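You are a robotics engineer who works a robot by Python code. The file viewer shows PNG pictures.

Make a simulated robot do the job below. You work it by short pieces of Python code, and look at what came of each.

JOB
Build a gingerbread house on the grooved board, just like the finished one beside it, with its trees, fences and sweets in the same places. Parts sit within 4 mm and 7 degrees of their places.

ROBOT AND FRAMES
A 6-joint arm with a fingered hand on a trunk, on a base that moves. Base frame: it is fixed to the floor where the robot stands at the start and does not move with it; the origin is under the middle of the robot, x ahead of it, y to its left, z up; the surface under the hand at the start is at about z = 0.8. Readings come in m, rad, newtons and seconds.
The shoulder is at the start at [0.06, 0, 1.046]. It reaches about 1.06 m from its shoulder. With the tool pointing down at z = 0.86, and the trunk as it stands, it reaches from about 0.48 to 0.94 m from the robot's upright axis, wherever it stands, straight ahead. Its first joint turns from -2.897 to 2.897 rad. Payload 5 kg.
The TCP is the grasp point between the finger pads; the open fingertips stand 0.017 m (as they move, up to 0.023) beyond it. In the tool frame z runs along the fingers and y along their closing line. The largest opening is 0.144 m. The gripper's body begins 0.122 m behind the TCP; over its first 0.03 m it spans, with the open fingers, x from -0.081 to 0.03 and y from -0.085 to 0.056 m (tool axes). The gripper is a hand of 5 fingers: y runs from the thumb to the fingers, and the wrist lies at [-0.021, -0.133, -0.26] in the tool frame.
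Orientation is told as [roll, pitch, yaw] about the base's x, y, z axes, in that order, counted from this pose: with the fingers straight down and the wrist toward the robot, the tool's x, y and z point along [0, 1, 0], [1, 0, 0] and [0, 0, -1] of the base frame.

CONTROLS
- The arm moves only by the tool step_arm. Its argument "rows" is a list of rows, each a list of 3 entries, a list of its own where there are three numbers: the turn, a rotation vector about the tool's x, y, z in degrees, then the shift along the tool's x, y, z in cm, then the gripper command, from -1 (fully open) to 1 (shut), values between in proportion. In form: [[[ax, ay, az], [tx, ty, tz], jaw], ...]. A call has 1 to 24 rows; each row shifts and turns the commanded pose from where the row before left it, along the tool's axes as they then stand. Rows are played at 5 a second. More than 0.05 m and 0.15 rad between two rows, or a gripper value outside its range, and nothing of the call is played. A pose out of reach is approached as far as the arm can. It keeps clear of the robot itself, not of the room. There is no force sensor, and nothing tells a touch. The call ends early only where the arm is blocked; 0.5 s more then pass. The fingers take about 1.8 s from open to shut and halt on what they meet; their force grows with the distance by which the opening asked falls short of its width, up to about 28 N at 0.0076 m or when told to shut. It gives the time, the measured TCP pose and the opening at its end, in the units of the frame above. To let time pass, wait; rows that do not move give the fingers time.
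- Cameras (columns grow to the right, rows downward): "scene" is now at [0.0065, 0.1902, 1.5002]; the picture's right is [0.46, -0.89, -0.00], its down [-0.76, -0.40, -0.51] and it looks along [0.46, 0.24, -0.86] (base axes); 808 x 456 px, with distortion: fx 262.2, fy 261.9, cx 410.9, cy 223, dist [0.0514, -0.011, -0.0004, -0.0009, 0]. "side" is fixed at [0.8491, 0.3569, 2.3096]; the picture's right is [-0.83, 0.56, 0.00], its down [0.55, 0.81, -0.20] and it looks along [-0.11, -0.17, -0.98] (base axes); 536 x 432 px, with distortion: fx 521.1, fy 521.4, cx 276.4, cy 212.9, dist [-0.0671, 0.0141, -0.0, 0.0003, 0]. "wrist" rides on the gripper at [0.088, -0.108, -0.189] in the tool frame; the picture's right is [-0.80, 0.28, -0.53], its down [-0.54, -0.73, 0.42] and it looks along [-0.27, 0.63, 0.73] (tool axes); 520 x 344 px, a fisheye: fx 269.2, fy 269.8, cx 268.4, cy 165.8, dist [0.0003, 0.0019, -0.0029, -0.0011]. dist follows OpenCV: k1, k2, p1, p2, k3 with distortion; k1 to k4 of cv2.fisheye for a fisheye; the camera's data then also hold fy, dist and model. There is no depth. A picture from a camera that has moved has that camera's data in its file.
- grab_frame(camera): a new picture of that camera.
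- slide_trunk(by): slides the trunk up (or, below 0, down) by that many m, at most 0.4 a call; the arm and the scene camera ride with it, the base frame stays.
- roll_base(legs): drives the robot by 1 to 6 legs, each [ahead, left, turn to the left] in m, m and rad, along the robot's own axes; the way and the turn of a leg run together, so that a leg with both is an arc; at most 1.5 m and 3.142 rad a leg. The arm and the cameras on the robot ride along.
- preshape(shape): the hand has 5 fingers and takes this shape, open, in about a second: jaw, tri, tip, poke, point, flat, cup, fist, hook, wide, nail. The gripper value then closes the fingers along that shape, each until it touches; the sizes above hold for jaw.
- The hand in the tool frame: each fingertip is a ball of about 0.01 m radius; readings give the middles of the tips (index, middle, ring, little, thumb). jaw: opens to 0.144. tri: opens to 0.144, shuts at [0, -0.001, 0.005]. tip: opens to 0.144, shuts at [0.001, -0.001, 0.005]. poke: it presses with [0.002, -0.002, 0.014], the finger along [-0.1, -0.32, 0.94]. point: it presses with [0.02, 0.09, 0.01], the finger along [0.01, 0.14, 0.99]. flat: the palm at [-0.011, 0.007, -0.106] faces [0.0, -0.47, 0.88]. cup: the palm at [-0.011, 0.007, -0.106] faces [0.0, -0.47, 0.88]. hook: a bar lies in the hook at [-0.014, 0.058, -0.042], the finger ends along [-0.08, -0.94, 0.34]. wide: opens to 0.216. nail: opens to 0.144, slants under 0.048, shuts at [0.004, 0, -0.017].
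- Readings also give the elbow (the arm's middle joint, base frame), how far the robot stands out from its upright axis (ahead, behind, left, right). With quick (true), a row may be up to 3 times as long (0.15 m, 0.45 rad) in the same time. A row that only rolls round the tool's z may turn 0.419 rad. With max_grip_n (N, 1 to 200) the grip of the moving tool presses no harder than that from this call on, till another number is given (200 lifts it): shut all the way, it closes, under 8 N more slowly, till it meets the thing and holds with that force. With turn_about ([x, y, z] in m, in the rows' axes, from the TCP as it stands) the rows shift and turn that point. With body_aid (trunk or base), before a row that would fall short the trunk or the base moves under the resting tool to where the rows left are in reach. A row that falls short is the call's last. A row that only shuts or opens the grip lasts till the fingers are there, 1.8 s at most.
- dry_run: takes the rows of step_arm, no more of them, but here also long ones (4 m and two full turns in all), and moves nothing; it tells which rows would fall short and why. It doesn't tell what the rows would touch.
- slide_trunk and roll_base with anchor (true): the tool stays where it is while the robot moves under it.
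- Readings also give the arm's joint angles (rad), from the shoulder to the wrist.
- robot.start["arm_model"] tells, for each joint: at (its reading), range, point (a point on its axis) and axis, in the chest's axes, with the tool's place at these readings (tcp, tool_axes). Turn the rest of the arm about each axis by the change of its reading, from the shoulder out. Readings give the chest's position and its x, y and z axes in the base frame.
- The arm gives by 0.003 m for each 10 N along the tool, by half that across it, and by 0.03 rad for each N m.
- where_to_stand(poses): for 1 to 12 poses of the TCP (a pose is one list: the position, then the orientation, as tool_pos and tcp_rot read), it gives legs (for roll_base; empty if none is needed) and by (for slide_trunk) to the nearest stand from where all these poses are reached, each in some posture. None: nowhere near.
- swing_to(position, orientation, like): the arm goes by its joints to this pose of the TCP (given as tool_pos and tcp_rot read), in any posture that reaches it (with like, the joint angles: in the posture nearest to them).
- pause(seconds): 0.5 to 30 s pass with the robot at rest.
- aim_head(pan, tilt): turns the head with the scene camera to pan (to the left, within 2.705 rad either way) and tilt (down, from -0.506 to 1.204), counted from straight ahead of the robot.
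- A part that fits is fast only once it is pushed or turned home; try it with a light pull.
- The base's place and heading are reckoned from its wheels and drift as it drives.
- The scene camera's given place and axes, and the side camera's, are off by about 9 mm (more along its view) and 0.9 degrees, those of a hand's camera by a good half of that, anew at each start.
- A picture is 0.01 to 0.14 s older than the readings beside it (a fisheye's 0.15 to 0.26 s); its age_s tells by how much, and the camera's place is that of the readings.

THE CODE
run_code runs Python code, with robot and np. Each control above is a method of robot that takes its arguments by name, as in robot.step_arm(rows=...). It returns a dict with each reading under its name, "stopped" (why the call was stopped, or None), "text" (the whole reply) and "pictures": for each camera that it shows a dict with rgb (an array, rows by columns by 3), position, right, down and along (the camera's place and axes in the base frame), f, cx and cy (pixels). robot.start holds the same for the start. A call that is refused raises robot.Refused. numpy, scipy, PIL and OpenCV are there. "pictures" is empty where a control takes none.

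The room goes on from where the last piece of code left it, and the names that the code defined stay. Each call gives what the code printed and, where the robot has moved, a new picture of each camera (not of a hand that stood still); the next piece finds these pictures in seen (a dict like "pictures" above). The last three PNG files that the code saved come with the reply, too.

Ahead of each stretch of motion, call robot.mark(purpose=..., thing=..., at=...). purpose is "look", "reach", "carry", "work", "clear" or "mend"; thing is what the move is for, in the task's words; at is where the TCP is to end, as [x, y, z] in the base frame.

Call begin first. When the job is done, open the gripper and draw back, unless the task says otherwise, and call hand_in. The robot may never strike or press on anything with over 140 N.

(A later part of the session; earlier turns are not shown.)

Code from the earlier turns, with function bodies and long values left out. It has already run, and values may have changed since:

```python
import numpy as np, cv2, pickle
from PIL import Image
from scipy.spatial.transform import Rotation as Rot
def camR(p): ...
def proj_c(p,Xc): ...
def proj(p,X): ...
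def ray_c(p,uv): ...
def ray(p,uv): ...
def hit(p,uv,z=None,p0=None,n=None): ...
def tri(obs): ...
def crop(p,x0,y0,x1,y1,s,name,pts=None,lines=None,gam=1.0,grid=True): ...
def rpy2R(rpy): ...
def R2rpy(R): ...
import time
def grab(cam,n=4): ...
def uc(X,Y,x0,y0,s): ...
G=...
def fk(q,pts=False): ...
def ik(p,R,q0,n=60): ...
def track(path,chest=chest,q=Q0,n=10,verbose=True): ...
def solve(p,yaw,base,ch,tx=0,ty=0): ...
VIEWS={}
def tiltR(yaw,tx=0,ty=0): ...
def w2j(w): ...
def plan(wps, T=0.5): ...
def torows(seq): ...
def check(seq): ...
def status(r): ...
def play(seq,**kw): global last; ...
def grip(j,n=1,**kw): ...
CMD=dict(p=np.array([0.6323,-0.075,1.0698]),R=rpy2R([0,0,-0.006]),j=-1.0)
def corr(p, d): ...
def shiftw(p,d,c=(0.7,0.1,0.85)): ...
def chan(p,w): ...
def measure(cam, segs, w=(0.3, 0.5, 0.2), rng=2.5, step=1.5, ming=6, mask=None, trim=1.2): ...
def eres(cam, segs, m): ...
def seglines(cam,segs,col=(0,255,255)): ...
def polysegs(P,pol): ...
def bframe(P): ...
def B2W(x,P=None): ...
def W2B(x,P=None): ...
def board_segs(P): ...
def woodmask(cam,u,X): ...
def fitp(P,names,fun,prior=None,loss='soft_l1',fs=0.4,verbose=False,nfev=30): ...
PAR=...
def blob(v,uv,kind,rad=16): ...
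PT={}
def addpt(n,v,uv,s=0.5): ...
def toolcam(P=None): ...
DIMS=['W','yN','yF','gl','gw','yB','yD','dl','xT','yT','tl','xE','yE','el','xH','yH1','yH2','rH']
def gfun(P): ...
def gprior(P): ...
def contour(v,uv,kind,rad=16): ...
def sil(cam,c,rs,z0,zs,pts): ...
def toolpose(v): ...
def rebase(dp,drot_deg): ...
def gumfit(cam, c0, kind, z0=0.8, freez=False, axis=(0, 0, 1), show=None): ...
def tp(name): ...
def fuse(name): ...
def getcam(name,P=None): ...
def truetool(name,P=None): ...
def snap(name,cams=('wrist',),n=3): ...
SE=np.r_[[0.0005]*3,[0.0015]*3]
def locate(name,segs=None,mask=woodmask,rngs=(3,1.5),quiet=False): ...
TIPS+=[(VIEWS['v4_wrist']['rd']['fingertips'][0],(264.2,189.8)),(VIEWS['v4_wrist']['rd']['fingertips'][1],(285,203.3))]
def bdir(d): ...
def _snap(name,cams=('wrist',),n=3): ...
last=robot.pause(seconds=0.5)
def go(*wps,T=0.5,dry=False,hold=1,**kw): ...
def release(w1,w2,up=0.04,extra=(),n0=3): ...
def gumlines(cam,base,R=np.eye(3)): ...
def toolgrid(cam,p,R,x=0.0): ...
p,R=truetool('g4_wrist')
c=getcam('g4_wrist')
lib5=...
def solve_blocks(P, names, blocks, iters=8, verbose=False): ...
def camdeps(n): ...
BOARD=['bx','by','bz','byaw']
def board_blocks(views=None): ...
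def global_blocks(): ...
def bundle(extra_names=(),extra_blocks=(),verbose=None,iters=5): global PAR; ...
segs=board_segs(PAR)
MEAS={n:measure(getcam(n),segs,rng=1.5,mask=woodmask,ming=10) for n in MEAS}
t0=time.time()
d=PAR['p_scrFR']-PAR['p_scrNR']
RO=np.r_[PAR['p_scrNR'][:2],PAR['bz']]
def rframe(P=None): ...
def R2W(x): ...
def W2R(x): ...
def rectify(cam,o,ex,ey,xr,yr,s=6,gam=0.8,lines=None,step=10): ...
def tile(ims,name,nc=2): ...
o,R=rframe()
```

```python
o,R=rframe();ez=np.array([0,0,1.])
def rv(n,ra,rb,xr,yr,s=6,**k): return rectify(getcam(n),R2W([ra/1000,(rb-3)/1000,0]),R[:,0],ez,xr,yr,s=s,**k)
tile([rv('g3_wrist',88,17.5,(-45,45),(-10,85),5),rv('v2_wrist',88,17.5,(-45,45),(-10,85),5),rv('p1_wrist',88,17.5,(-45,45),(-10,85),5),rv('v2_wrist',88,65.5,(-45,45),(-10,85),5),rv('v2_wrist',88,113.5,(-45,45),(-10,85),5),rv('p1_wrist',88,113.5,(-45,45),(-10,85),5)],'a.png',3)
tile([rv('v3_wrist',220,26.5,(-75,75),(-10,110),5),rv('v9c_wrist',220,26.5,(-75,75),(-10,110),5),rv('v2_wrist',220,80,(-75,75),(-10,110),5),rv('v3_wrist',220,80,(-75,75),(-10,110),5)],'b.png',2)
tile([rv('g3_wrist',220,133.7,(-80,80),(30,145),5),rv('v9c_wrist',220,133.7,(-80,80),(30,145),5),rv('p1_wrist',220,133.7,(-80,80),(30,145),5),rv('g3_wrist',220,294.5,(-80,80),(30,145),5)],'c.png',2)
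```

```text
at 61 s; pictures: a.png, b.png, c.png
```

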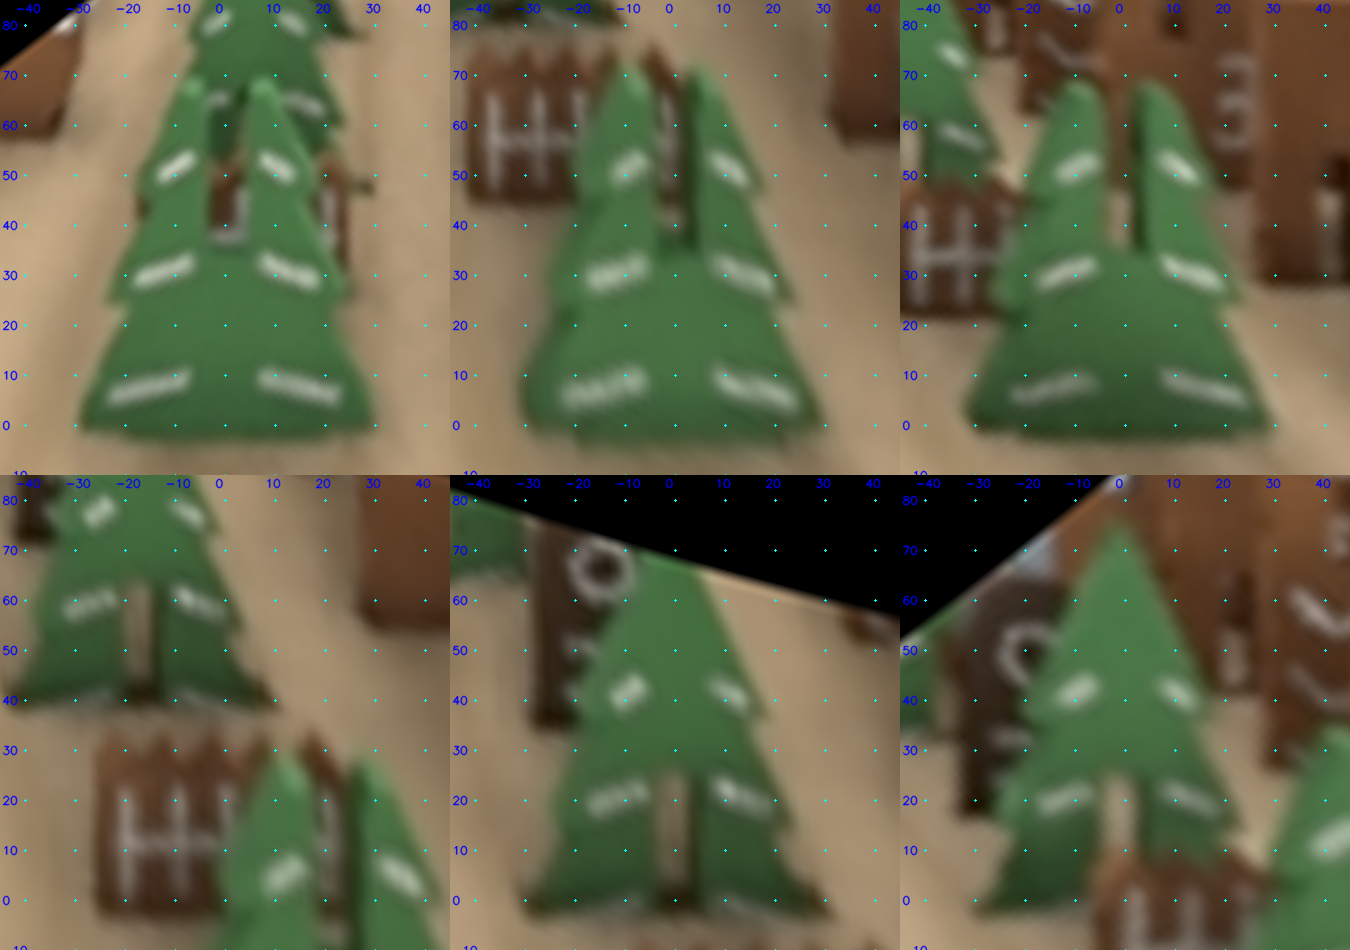

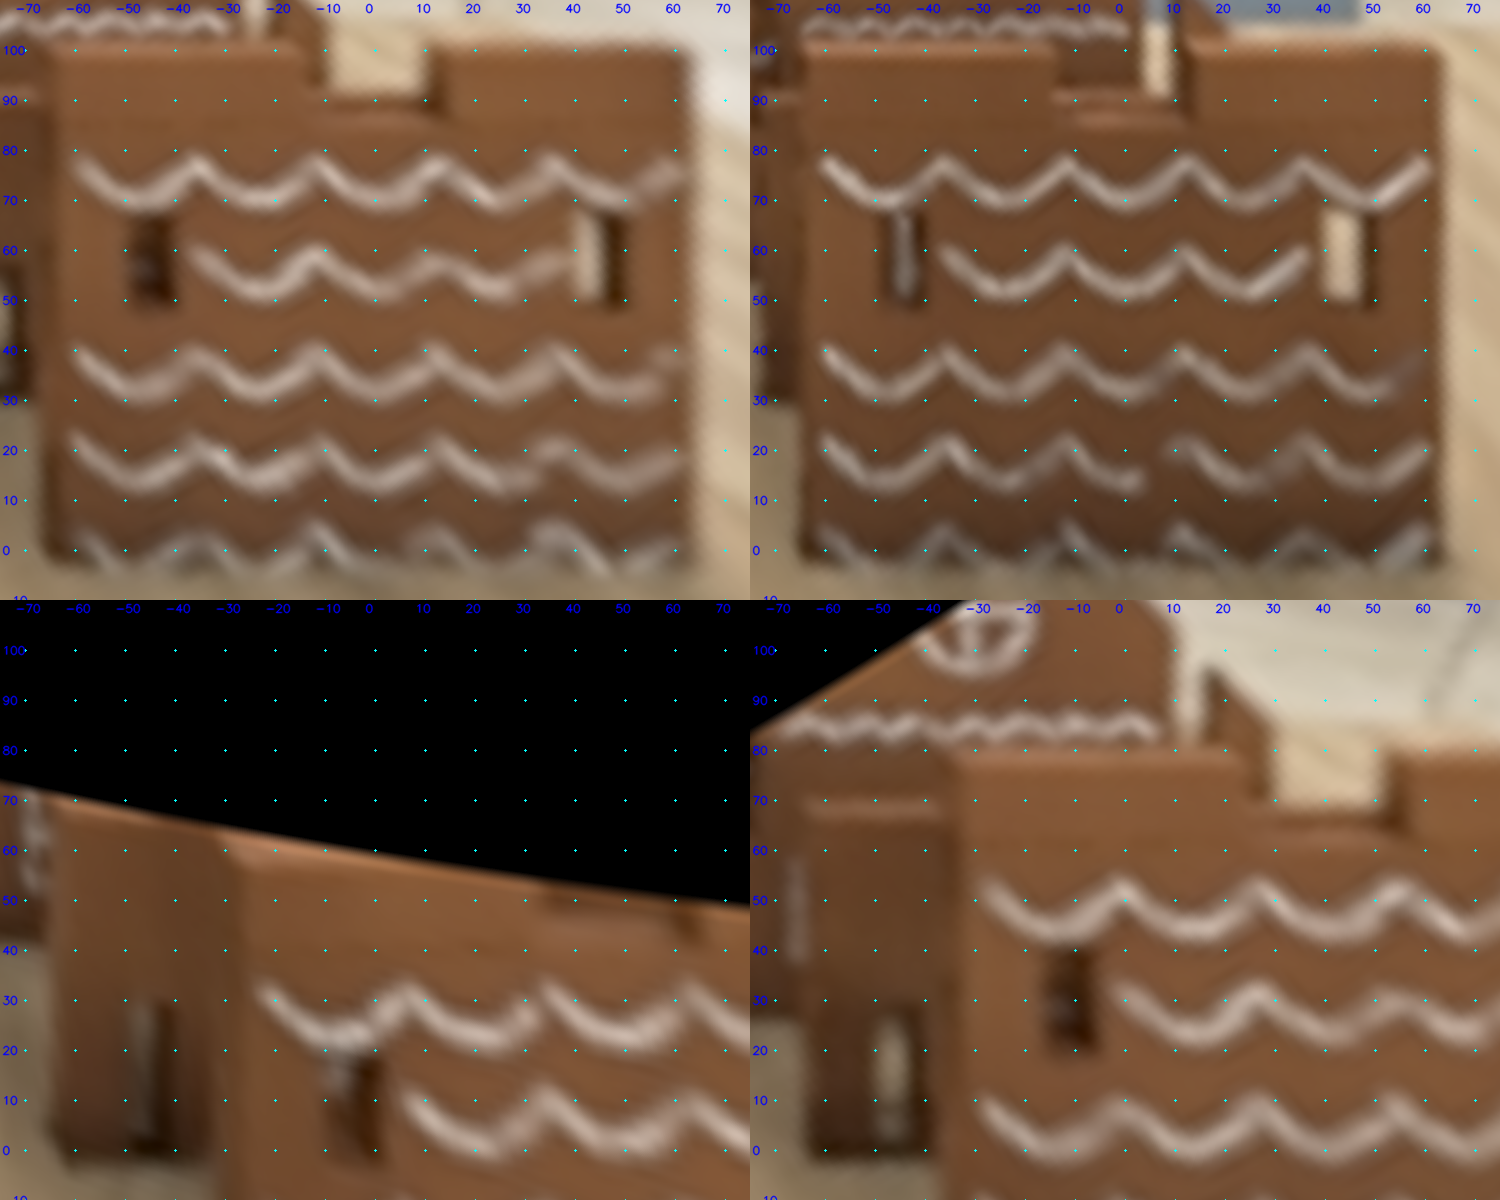

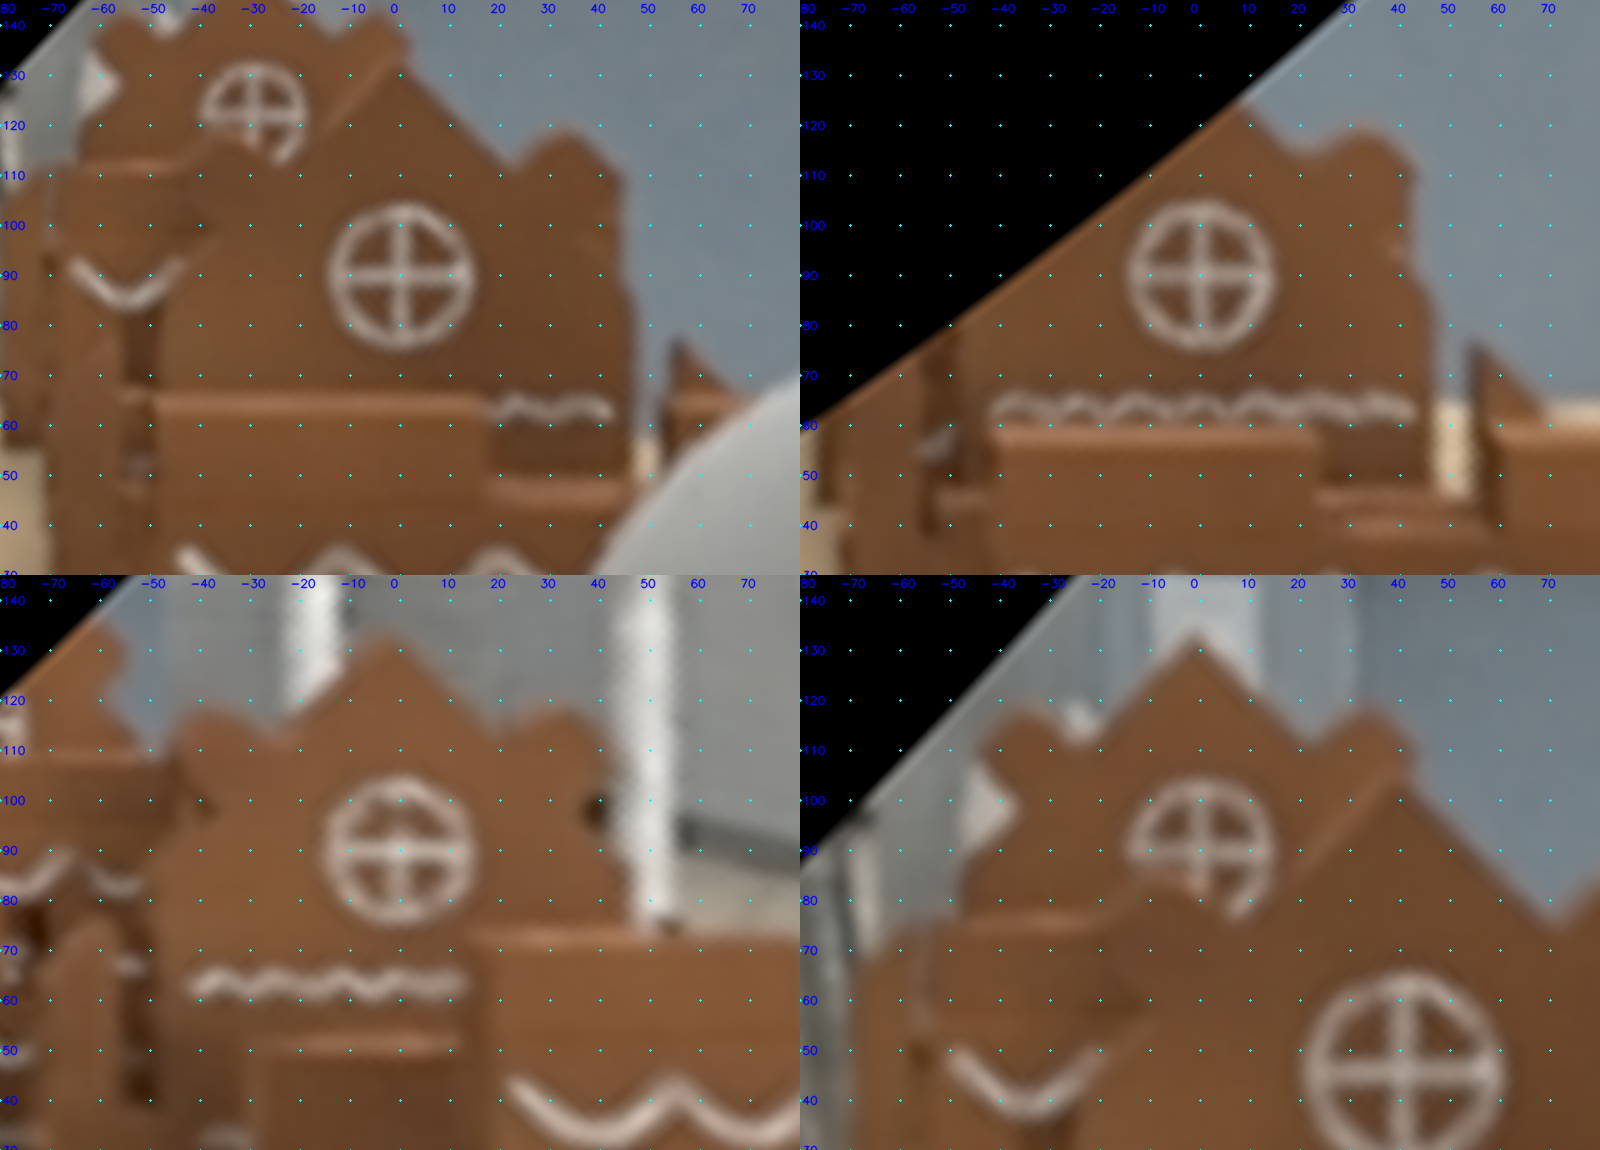

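```python
lib6=r'''
TH=0.006
SH=dict(
 A=[(20,-10),(20,0),(30,0),(20,25),(24.5,25),(15,46),(18,46),(8,68),(6,68),(4,65),(4,35)],
 B=[(4,25),(4,-10),(30,-10),(20,15),(24.5,15),(15,36),(18,36),(0.01,75)],
 F=[(25,-10),(25,27),(20,31),(15,27),(10,31),(5,27),(0.01,31)],
 D=[(15,-10),(15,36),(13,43),(7.5,48.5),(0.01,51)],
 G=[(70,-10),(70,61),(56,75),(56,38),(48,38),(48,83),(35.5,95.5),(43,103),(43,109),(35,117),(30.5,117),(23,108),(0.01,131)],
 S=[(41,-10),(41,28),(49,28),(49,-10),(62,-10),(62,66)],
 Rf=[(64,-10),(64,99),(14,99),(14,85)])
for k in SH: PAR['sh_'+k]=np.array(SH[k],float).ravel()*1e-3
PAR['th']=TH
HOLES={'Rf':[[(40.5,48),(49.5,48),(49.5,68),(40.5,68)]]}
def outline(kind,P=None):
    h=(P or PAR)['sh_'+kind].reshape(-1,2);L=[np.vstack([h,h[::-1]*[-1,1]])]
    for H in HOLES.get(kind,[]):
        H=np.array(H)*1e-3;L+=[H[::-1],H*[-1,1]]
    return L
def part_segs(kind,p,R,campos,P=None,crease=False,sel=None):
    # silhouette edges of the extruded outline; sel fixes the choice of faces
    P=P or PAR;t=P['th']/2;c=R.T@(campos-p);out=[];ch=[];k=0;fy=-t if c[1]<0 else t
    for L in outline(kind,P):
        M=np.roll(L,-1,0);d=M-L;n=np.stack([d[:,1],-d[:,0]],1);n/=np.linalg.norm(n,axis=1)[:,None]+1e-12
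        vis=((c[[0,2]]-(L+M)/2)*n).sum(1)>0
        y=np.where(vis,-fy,fy) if sel is None else sel[k:k+len(L)];ch.append(y);k+=len(L)
        A=np.stack([L[:,0],y,L[:,1]],1)@R.T+p;B=np.stack([M[:,0],y,M[:,1]],1)@R.T+p
        O=(A+B)/2+0.005*np.stack([n[:,0],0*y,n[:,1]],1)@R.T
        out+=[(A[i],B[i],O[i],1) for i in range(len(L))]
    part_segs.sel=np.concatenate(ch);return out
def part_lines(kind,p,R,cam,col=(0,255,255),P=None):
    P=P or PAR;t=P['th']/2;c=R.T@(cam['position']-p);fy=-t if c[1]<0 else t;out=[]
    for L in outline(kind,P):
        L=np.vstack([L,L[:1]]);L=np.vstack([L[i]+(L[i+1]-L[i])*s for i in range(len(L)-1) for s in (0,.25,.5,.75)]+[L[-1]])
        out.append((proj(cam,np.stack([L[:,0],fy+0*L[:,0],L[:,1]],1)@R.T+p),col))
    return out+seglines(cam,part_segs(kind,p,R,cam['position'],P),(255,0,255))
def px(cam,u):
    H,W=cam['rgb'].shape[:2];return cam['rgb'][int(np.clip(round(u[1]),0,H-1)),int(np.clip(round(u[0]),0,W-1))]+2
def is_green(c): return c[1]>c[0]*1.12 and c[1]>c[2]*1.12
def is_brown(c): return c[0]>c[1]*1.36 and c[1]>c[2]*1.1 and c[0]<c[1]*2.3
def is_wood(c): return 1.02<c[0]/c[1]<1.34 and c[1]/c[2]>1.12 and c[1]>70
def is_dark(c): return c[0]<95 and c[0]>c[1]*1.08
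def is_bg(c): return is_wood(c) or (c.min()>85 and not is_brown(c) and not is_green(c))
def part_meas(kind,p,R,cam,rng=2.5,zmin=None,off=2.0,bg=is_wood,umask=None,P=None):
    segs=part_segs(kind,p,R,cam['position'],P);sel=part_segs.sel
    isp=is_green if kind in 'AB' else (is_dark if kind=='D' else is_brown)
    w=(0.7,0.1,0.2) if kind in 'AB' else (0.15,0.5,0.35)
    m=measure(cam,segs,w=w,rng=rng,step=1.2,ming=7,trim=1.3,mask=(lambda c,u,X:(R.T@(X-p))[2]>zmin) if zmin is not None else None)
    ok=np.array([isp(px(cam,u-off*n)) and bg(px(cam,u+off*n)) and (umask is None or umask(u)) for u,n in zip(m['uv'],m['n'])],bool)
    m={k:v[ok] for k,v in m.items()};m['sel']=sel;return m
def dpose(p,R,d): return p+R@d[:3],R@Rot.from_rotvec(d[3:]).as_matrix()
RACK=dict(T1=('A',88,17.5),F1=('F',88,65.5),T2=('B',88,113.5),Dr=('D',88,161.5),T3=('B',88,209.5),F2=('F',88,257.5),T4=('A',88,305.5),
 R1=('Rf',220,26.5),S1=('S',220,80),G1=('G',220,133.7),R2=('Rf',220,187.3),S2=('S',220,241),G2=('G',220,294.5))
for k in RACK: PAR.setdefault('r_'+k,np.zeros(6))
def rpose(k,P=None):
    P=P or PAR;o,R=rframe(P);return dpose(o+R@np.array([RACK[k][1],RACK[k][2],0])*1e-3,R,P['r_'+k])
RSIG=np.array([.0015,.0015,.0004,.012,.003,.008])
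RM={}
def rack_measure(keys,views,rng=2.5):
    for k in keys:
        for n in views:
            m=part_meas(RACK[k][0],*rpose(k),getcam(n),rng=rng,zmin=0.002,off=2.0 if 'wrist' in n else 1.3)
            if len(m['i'])>=6: RM[k,n]=m
            else: RM.pop((k,n),None)
def rack_blocks(keys,views=None,shape=False):
    B=[]
    for (k,n),m in RM.items():
        if k not in keys or (views is not None and n not in views): continue
        def f(P,k=k,n=n,m=m):
            c=getcam(n,P);return (eres(c,part_segs(RACK[k][0],*rpose(k,P),c['position'],P,sel=m['sel']),m)-P['bias']*100)/0.6
        B.append((camdeps(n)+['r_'+k,'ryaw','th','sh_'+RACK[k][0]],f,0.7))
    for k in keys: B.append((['r_'+k],lambda P,k=k:P['r_'+k]/RSIG,None))
    return B
def shape_blocks(kinds,s=0.001):
    return [(['sh_'+k],lambda P,k=k:(P['sh_'+k]-np.array(SH[k],float).ravel()*1e-3)/s,None) for k in kinds]
'''
open('lib6.py','w').write(lib6); exec(lib6)
RV=['v1_wrist','v2_wrist','v3_wrist','v4_wrist','v6_wrist','v9c_wrist','p1_wrist','p2_wrist','g3_wrist','g4_wrist','v0_side','v0_scene','v1_scene']
keys=list(RACK)
for rng in (2.5,1.5):
    rack_measure(keys,RV,rng)
    t0=time.time()
    bundle(extra_names=['r_'+k for k in keys]+['ryaw','th'],extra_blocks=rack_blocks(keys),iters=4,verbose=['r_'+k for k in keys]+['ryaw','th','dwrist','bz'] if rng<2 else None);print(time.time()-t0)
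print({k:sum(len(m['i']) for (kk,n),m in RM.items() if kk==k) for k in keys})
def showrack(n,box,s,name,keys=keys,**kw):
    c=getcam(n);L=sum([part_lines(RACK[k][0],*rpose(k),c) for k in keys],[]);pts=[RM[k,n]['uv'] for k in keys if (k,n) in RM]
    crop(c,*box,s,name,lines=L,gam=0.8,**kw)
showrack('g3_wrist',(225,0,410,120),7,'a.png',['T1','T2','R1','G1','G2'])
showrack('v2_wrist',(30,0,200,90),8,'b.png',['T1','F1','T2','Dr','R1','S1'])
showrack('v1_scene',(360,130,500,245),9,'c.png')
```

```text
12.016538381576538
  r_T1 [ 0.08 -0.6  -0.21 -0.32 -2.71 -2.07] +- [0.31 0.4  0.23 6.7  2.31 6.5 ]
  r_F1 [ 0.25 -0.37 -0.23  1.08  0.05 -1.04] +- [ 0.44  0.55  0.38 11.4   2.99  7.55]
  r_T2 [ 0.06 -0.44 -0.45 -6.81 -0.66  1.16] +- [0.34 0.48 0.27 8.91 2.89 7.28]
  r_Dr [ 0.92 -0.02 -0.02 -0.85 -0.01 -0.79] +- [ 0.57  0.59  0.39 10.69  2.99  7.77]
  r_T3 [-0.21 -0.02 -0.16 -1.5   0.46 -0.45] +- [0.48 0.56 0.34 9.29 2.97 7.55]
  r_F2 [-1.25 -0.91 -0.11  2.99 -0.07  0.86] +- [ 0.98  0.6   0.39 11.55  3.    7.58]
  r_T4 [ 0.08  0.19 -0.    1.68  0.02  1.2 ] +- [0.82 0.66 0.39 9.74 2.98 7.6 ]
  r_R1 [-0.22 -0.37  0.19 -1.43  1.45 -2.25] +- [0.31 0.5  0.23 3.75 2.06 2.86]
  r_S1 [  0.28  -0.1    0.23 -10.03  -0.59  -1.05] +- [0.34 0.57 0.29 7.74 2.83 4.41]
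  r_G1 [ -0.25  -0.31   0.6  -10.89  -2.14  -5.14] +- [0.36 0.63 0.3  5.47 2.51 4.19]
  r_R2 [ -1.45  -0.17  -0.04 -15.12  -0.24  -2.22] +- [0.45 0.67 0.33 6.88 2.86 4.53]
  r_S2 [-0.16  0.31  0.08 -9.9  -0.23  0.52] +- [0.56 0.69 0.36 9.09 2.96 6.04]
  r_G2 [ 0.33  1.89  0.14 -5.46  0.42 -2.51] +- [0.58 0.64 0.37 5.02 2.81 4.14]
  ryaw [140.42] +- [2.19]
  th [6.] +- [1000.]
  dwrist [ -1.26   1.73   6.03 -11.36  -2.85   0.63] +- [0.27 0.29 0.27 0.72 0.69 0.87]
  bz [819.42] +- [0.25]
13.813141584396362
{'T1': 400, 'F1': 45, 'T2': 207, 'Dr': 38, 'T3': 95, 'F2': 37, 'T4': 44, 'R1': 683, 'S1': 254, 'G1': 290, 'R2': 136, 'S2': 91, 'G2': 159}
at 61 s; pictures: a.png, b.png, c.png
```

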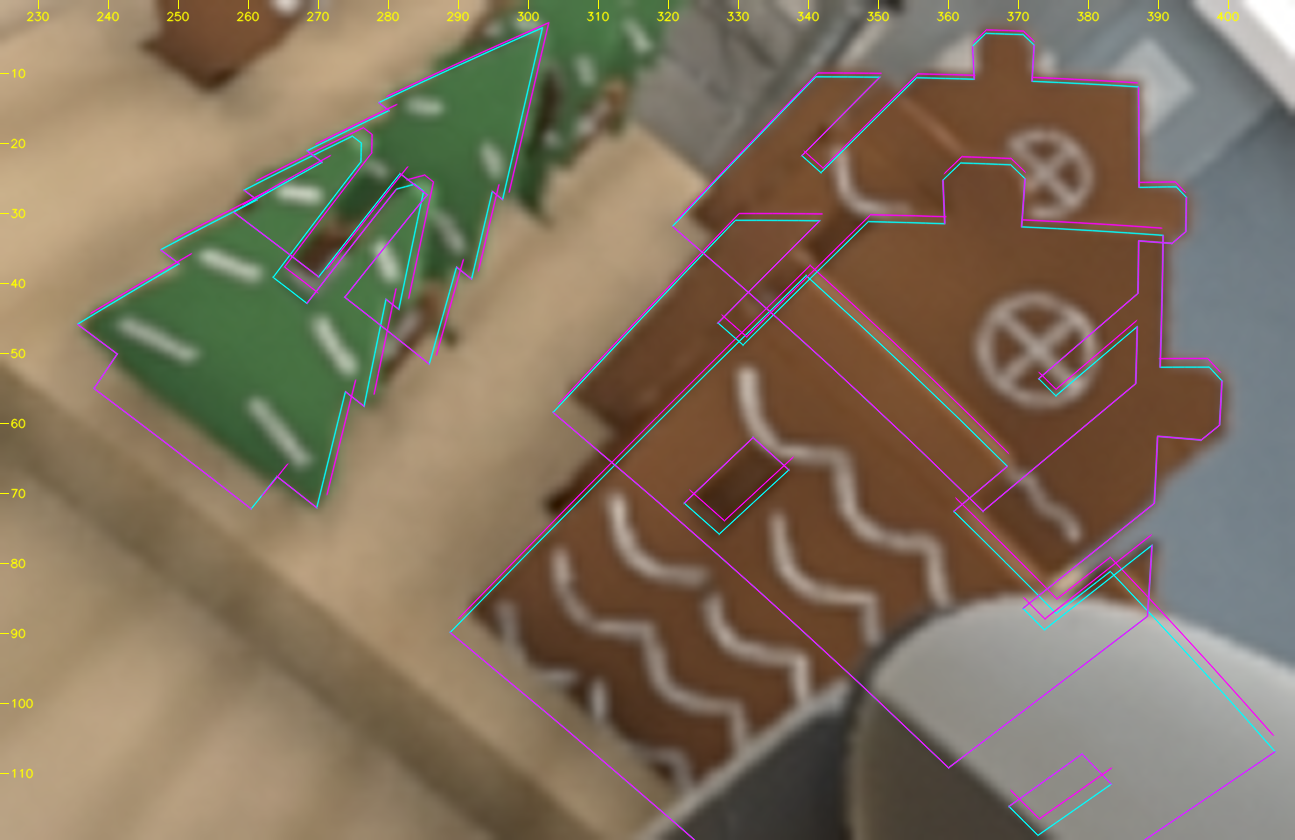

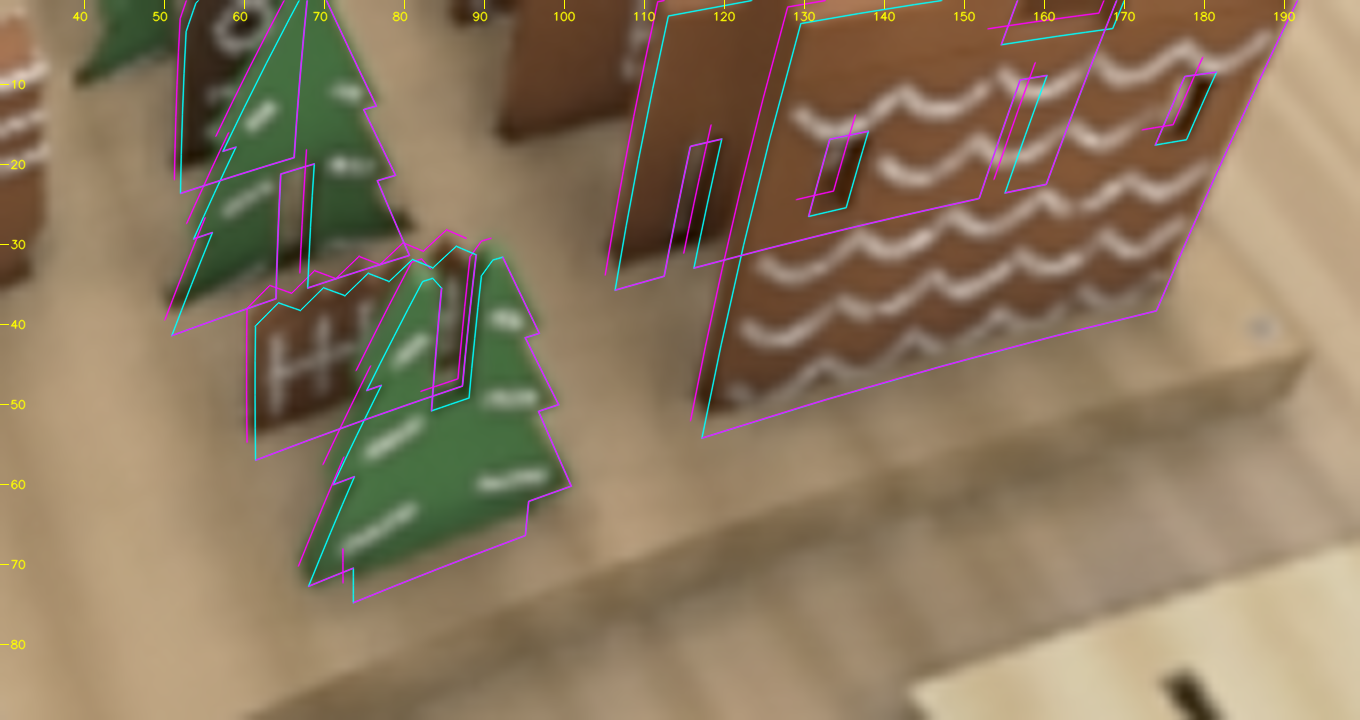

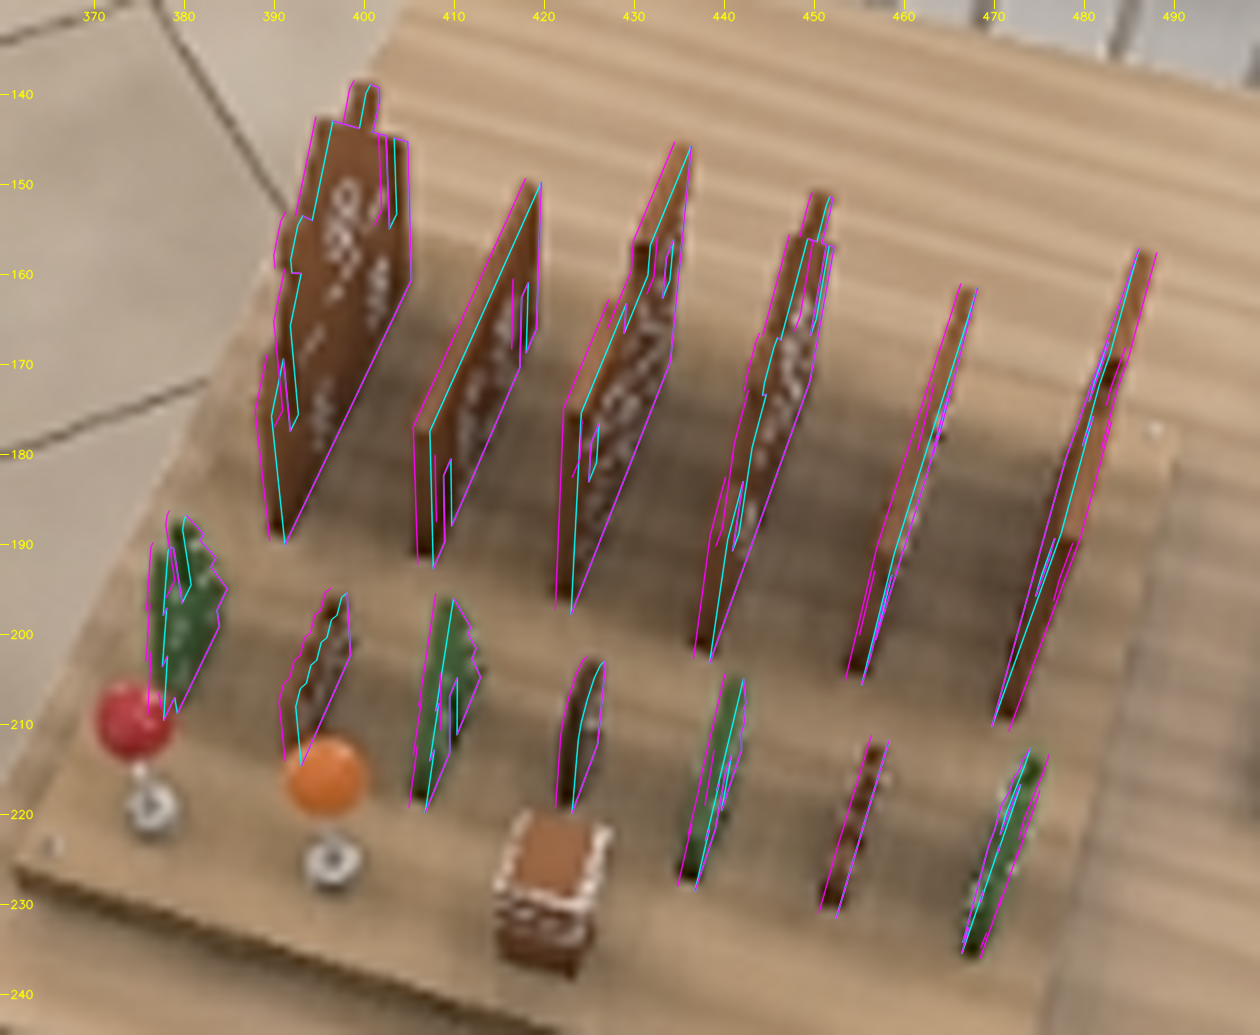

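```python
lib7=r'''
def hand_spheres(g,shape='tri'):
    S=[];e=g-0.0185
    def chain(pts):
        for (a,ra),(b,rb) in zip(pts[:-1],pts[1:]):
            for s in np.linspace(0,1,5): S.append(np.r_[np.array(a)*(1-s)+np.array(b)*s,ra*(1-s)+rb*s])
    chain([((0,-g,0.005),.0115),((0,-.0335-.8*e,-.018),.0125),((0,-.050-.4*e,-.052),.014),((0,-.053-.2*e,-.075),.02),((0,-.056,-.10),.022)]);nt=len(S)
    g2=g-0.002
    for x,xm,dp in ((.012,.018,.027),(-.013,-.012,.031)):
        if shape=='tip' and x<0: chain([((-.012,.037,-.098),.013),((-.014,.018,-.055),.012),((-.016,-.012,-.07),.011)]);continue
        if shape=='tip': x=0.002
        chain([((x,g2,.005),.0095),((x,g2+.014-.12*e,-.017),.011),((x,g2+dp-.42*e,-.045),.012),((xm,.037,-.095),.013)])
    chain([((-.04,.035,-.105),.014),((-.037,.014,-.06),.012),((-.036,-.014,-.07),.011),((-.035,-.01,-.08),.01)])
    chain([((-.066,.02,-.115),.015),((-.058,.005,-.07),.012),((-.054,-.018,-.08),.011)])
    for x in (.012,-.02,-.06): chain([((x,.03,-.11),.02),((x*.8,-.06,-.16),.025)])
    chain([((-.01,-.07,-.17),.04),((-.021,-.133,-.26),.045)]);chain([((.088,-.108,-.195),.025),((.02,-.11,-.23),.012)])
    return np.array(S)
def polydist(q,L):
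    A=L;B=np.roll(L,-1,0);d=B-A;t=np.clip(((q[:,None]-A)*d).sum(2)/((d*d).sum(1)+1e-15),0,1);D=np.linalg.norm(q[:,None]-(A+t[...,None]*d),axis=2).min(1)
    c=((A[:,1]>q[:,None,1])!=(B[:,1]>q[:,None,1]))&(q[:,None,0]<(d[:,0]*(q[:,None,1]-A[:,1])/(d[:,1]+1e-15)+A[:,0]))
    return np.where(c.sum(1)%2==1,0,D)
WORLD={} # name -> (kind,p,R) or ('sph',centre,radius)
def objdist(o,X):
    if o[0]=='sph': return np.linalg.norm(X-o[1],axis=1)-o[2]
    if o[0]=='box': q=np.abs((X-o[1])@o[2])-o[3];return np.linalg.norm(np.maximum(q,0),axis=1)
    q=(X-o[1])@o[2];return np.hypot(polydist(q[:,[0,2]],outline(o[0])[0]),np.maximum(abs(q[:,1])-TH/2,0))
def part_pts(kind):
    L=outline(kind)[0];M=np.roll(L,-1,0);P_=np.vstack([L[i]+(M[i]-L[i])*s for i in range(len(L)) for s in np.linspace(0,1,int(np.linalg.norm(M[i]-L[i])/0.005)+2)[:-1]])
    return np.stack([P_[:,0],0*P_[:,0],P_[:,1]],1)
def clearance(seq,skip=(),held=None,shape='tri',g=None,top=4):
    best={}
    pr=(CMD['p'],CMD['R'],CMD['j']);full=[]
    for s in seq:
        full.append(((pr[0]+s[0])/2,Rot.from_matrix([pr[1],s[1]]).mean().as_matrix(),(pr[2]+s[2])/2));full.append(s);pr=s
    if len(seq)==1: full=seq
    for i,(p,R,j) in enumerate(full):
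        S=hand_spheres(g or max(0.014,(1-j)*0.036+0.011),shape);X=S[:,:3]@R.T+p;r=S[:,3];nh=len(r)
        if held is not None:
            H=(part_pts(held[0]) if isinstance(held[0],str) else held[0])@held[2].T+held[1];X=np.vstack([X,H@R.T+p]);r=np.r_[r,[0.003]*len(H)]
        for k,o in WORLD.items():
            if k in skip: continue
            d=objdist(o,X)-r;a=np.argmin(d)
            if k not in best or d[a]<best[k][0]: best[k]=(d[a],i/2,'part' if a>=nh else (S[a,:3]*1000).round().tolist())
    print('clear:',[(k,round(v[0]*1000,1),v[1],v[2]) for k,v in sorted(best.items(),key=lambda kv:kv[1][0])[:top]])
    return min(v[0] for v in best.values())
def Rz(a): return Rot.from_euler('z',a,degrees=True).as_matrix()
'''
open('lib7.py','w').write(lib7); exec(lib7)
for k in RACK: WORLD[k]=(RACK[k][0],*rpose(k))
WORLD['chim']=('box',R2W([.020,.150,.026]),rframe()[1],np.array([.015,.016,.027]))
WORLD['lolO']=('sph',R2W([.020,.227,.060]),.012);WORLD['lolR']=('sph',R2W([.019,.292,.060]),.012)
for n,q in dict(gR=(.03,-.066),gP=(.03,-.036),gY=(-.03,-.036),gG=(-.03,-.066)).items(): WORLD[n]=('sph',B2W([*q,.006]),.011)
for n,s_ in (('sL',-1),('sR',1)): WORLD[n]=('sph',B2W([s_*.12,.065,.006]),.01)
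WORLD['model']=('box',np.array([.727,-.33,.91]),Rz(-4.3),np.array([.08,.07,.095]))
WORLD['mtreeR']=('box',np.array([.62,-.222,.865]),Rz(-4.3),np.array([.03,.03,.045]));WORLD['mtreeL']=('box',np.array([.843,-.24,.865]),Rz(-4.3),np.array([.03,.03,.045]))
BY=np.degrees(PAR['byaw']);RYW=np.degrees(PAR['ryaw']);print(BY,RYW)
tests={'treeL':(B2W([-.112,-.05,.053]),BY),'treeR':(B2W([.112,-.05,.053]),BY),'fL':(B2W([-.07,-.094,.024]),BY),'fR':(B2W([.07,-.094,.024]),BY),'door':(B2W([0,-.011,.04]),BY),'BL':(B2W([-.112,-.05,.14]),BY+90),'BR':(B2W([.112,-.05,.14]),BY+90),'BR-':(B2W([.112,-.05,.14]),BY-90)}
for ch in (1.046,1.0,0.96,0.92):
    print(ch,' '.join('%s:%s'%(k,('%.3f/%.2f'%(r[2],r[0][5]) if r[1]<1e-3 else 'X%.3f'%r[1])) for k,(p,y) in tests.items() for r in [solve(p,y,(.141,.0993),ch)]))
for k,zc in (('T1',.048),('T2',.043),('F1',.018),('Dr',.033),('T4',.048),('T3',.043),('F2',.018),('G1',.108),('G2',.108),('S1',.05),('S2',.05)):
    p,R=rpose(k);print(k,end=' ');clearance([(p+[0,0,zc+.005],tiltR(RYW+90),w2j(.018))],skip=[k],top=3)
```

```text
5.7641088554976925 8.045330932685632
1.046 treeL:0.019/0.17 treeR:0.046/0.41 fL:0.005/0.05 fR:0.033/0.31 door:0.025/0.22 BL:0.117/1.55 BR:0.096/1.92 BR-:0.116/1.33
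1.0 treeL:0.035/0.31 treeR:0.057/0.50 fL:0.022/0.20 fR:0.043/0.39 door:0.038/0.33 BL:0.115/1.65 BR:0.091/2.04 BR-:0.115/1.43
0.96 treeL:0.047/0.43 treeR:0.067/0.60 fL:0.035/0.34 fR:0.053/0.48 door:0.050/0.44 BL:0.111/1.75 BR:0.084/2.16 BR-:0.112/1.52
0.92 treeL:0.059/0.55 treeR:0.077/0.69 fL:0.048/0.47 fR:0.063/0.59 door:0.061/0.55 BL:0.107/1.85 BR:0.075/2.29 BR-:0.108/1.62
T1 clear: [('R1', np.float64(13.5), 0.0, [-58.0, 5.0, -70.0]), ('F1', np.float64(22.7), 0.0, [12.0, 18.0, 5.0]), ('T2', np.float64(40.5), 0.0, [-13.0, 48.0, -45.0])]
T2 clear: [('Dr', np.float64(10.0), 0.0, [-13.0, 28.0, -12.0]), ('F1', np.float64(15.8), 0.0, [0.0, -24.0, -1.0]), ('G1', np.float64(22.4), 0.0, [-58.0, 5.0, -70.0])]
F1 clear: [('T1', np.float64(-9.7), 0.0, [0.0, -47.0, -44.0]), ('T2', np.float64(-5.4), 0.0, [-13.0, 44.0, -38.0]), ('R1', np.float64(11.7), 0.0, [-54.0, -18.0, -80.0])]
Dr clear: [('T2', np.float64(-11.0), 0.0, [0.0, -43.0, -35.0]), ('T3', np.float64(-1.3), 0.0, [12.0, 38.0, -31.0]), ('R2', np.float64(10.6), 0.0, [-58.0, 5.0, -70.0])]
T4 clear: [('F2', np.float64(19.8), 0.0, [0.0, -20.0, 5.0]), ('G2', np.float64(23.8), 0.0, [-58.0, 5.0, -70.0]), ('T3', np.float64(37.7), 0.0, [0.0, -47.0, -44.0])]
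T3 clear: [('Dr', np.float64(4.4), 0.0, [0.0, -31.0, -12.0]), ('R2', np.float64(17.0), 0.0, [-56.0, -6.0, -75.0]), ('F2', np.float64(18.7), 0.0, [12.0, 21.0, -1.0])]
F2 clear: [('T3', np.float64(-13.6), 0.0, [0.0, -47.0, -44.0]), ('T4', np.float64(-9.9), 0.0, [-13.0, 44.0, -38.0]), ('G2', np.float64(19.5), 0.0, [-60.0, 30.0, -110.0])]
G1 clear: [('R2', np.float64(23.9), 0.0, [-13.0, 25.0, -6.0]), ('S1', np.float64(40.3), 0.0, [0.0, -20.0, 5.0]), ('R1', np.float64(65.3), 0.0, [0.0, -35.0, -18.0])]
G2 clear: [('S2', np.float64(41.0), 0.0, [0.0, -20.0, 5.0]), ('R2', np.float64(65.6), 0.0, [0.0, -35.0, -18.0]), ('G1', np.float64(98.8), 0.0, [0.0, -52.0, -64.0])]
S1 clear: [('G1', np.float64(-8.9), 0.0, [-13.0, 48.0, -45.0]), ('R1', np.float64(-3.8), 0.0, [0.0, -43.0, -35.0]), ('R2', np.float64(45.3), 0.0, [-13.0, 48.0, -45.0])]
S2 clear: [('G2', np.float64(-7.8), 0.0, [-13.0, 48.0, -45.0]), ('R2', np.float64(-4.3), 0.0, [0.0, -43.0, -35.0]), ('G1', np.float64(29.1), 0.0, [0.0, -55.0, -88.0])]
at 61 s; pictures: none, as the robot has not moved
```

```python
pT,RT=rpose('T1');Rg=tiltR(RYW+90)
s=release(0.010,0.026,up=0.05,extra=[dict(p=pT+[0,0,0.175],R=Rg,j=w2j(0.022))]);clearance(s[4:],skip=['gG'])
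robot.mark(purpose="clear",thing="green sweet",at=(CMD['p']+[0,0,0.05]).tolist())
robot.mark(purpose="reach",thing="lower tree half",at=(pT+[0,0,0.053]).tolist())
r=play(s)
V=snap('a1',('wrist','scene','side'),n=3)
z0=last['chest position'][2];last=robot.slide_trunk(by=-0.085);print(last['text']);CMD['p']=CMD['p']+[0,0,last['chest position'][2]-z0];status(last)
V=snap('a2',('wrist','scene'),n=3)
crop(VIEWS['a1_wrist'],0,0,520,344,2.5,'a.png')
crop(VIEWS['a1_scene'],520,190,600,250,12,'b.png')
```

```text
{'n': 14, 'err': np.float64(0.0), 'sv': np.float64(0.116), 'dq': np.float64(0.09), 'q': array([-0.19, -0.02,  0.  ,  2.05,  0.31,  1.4 , -2.23])}
clear: [('gY', np.float64(10.2), 0.0, [-13.0, 16.0, 5.0]), ('gR', np.float64(20.7), 0.5, [0.0, -24.0, 5.0]), ('gP', np.float64(29.3), 0.5, [0.0, -24.0, 5.0]), ('R1', np.float64(56.2), 6.5, [-13.0, 21.0, 5.0])]
t 65.8 pos [0.5698 0.3043 0.9926] rpy [ 0.34 -0.17 98.15] w 0.0222 | meas-cmd mm [-1.3  0.6 -1.6] deg [0.12 0.36 0.1 ] stop None chest z 1.0462
t: 67.3
tool_pos: [0.5702, 0.3041, 0.9085]
tcp_rot: [0.004, -0.003, 1.713]
width: 0.0222
shape: tri
fingertips: [[0.013, 0.0208, 0.0058], [-0.0131, 0.0211, 0.0057], [-0.036, -0.0107, -0.0793], [-0.0528, -0.0115, -0.0886], [-0.0001, -0.0215, 0.0044]]
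joint angles: [-0.183, -0.019, 0.0, 2.049, 0.305, 1.41, -2.234]
elbow: [0.2328, 0.1065, 1.313]
trunk travel left (down, up): [-0.37, 0.22]
robot x, y, heading: [0.1408, 0.1001, -0.01]
stands out: [0.536, 0.319, 0.319, 0.319]
chest position: [0.1395, 0.1004, 0.9593]
chest axes: [[1.0, -0.0054, -0.0006], [0.0054, 1.0, -0.0007], [0.0006, 0.0007, 1.0]]
head pan, tilt: [0.478, 1.03]
t 67.3 pos [0.5702 0.3041 0.9085] rpy [ 0.23 -0.17 98.15] w 0.0222 | meas-cmd mm [-0.9  0.4  1.2] deg [0.14 0.25 0.1 ] stop None chest z 0.9593
at 67 s; pictures: scene, wrist, side, a.png, b.png
```

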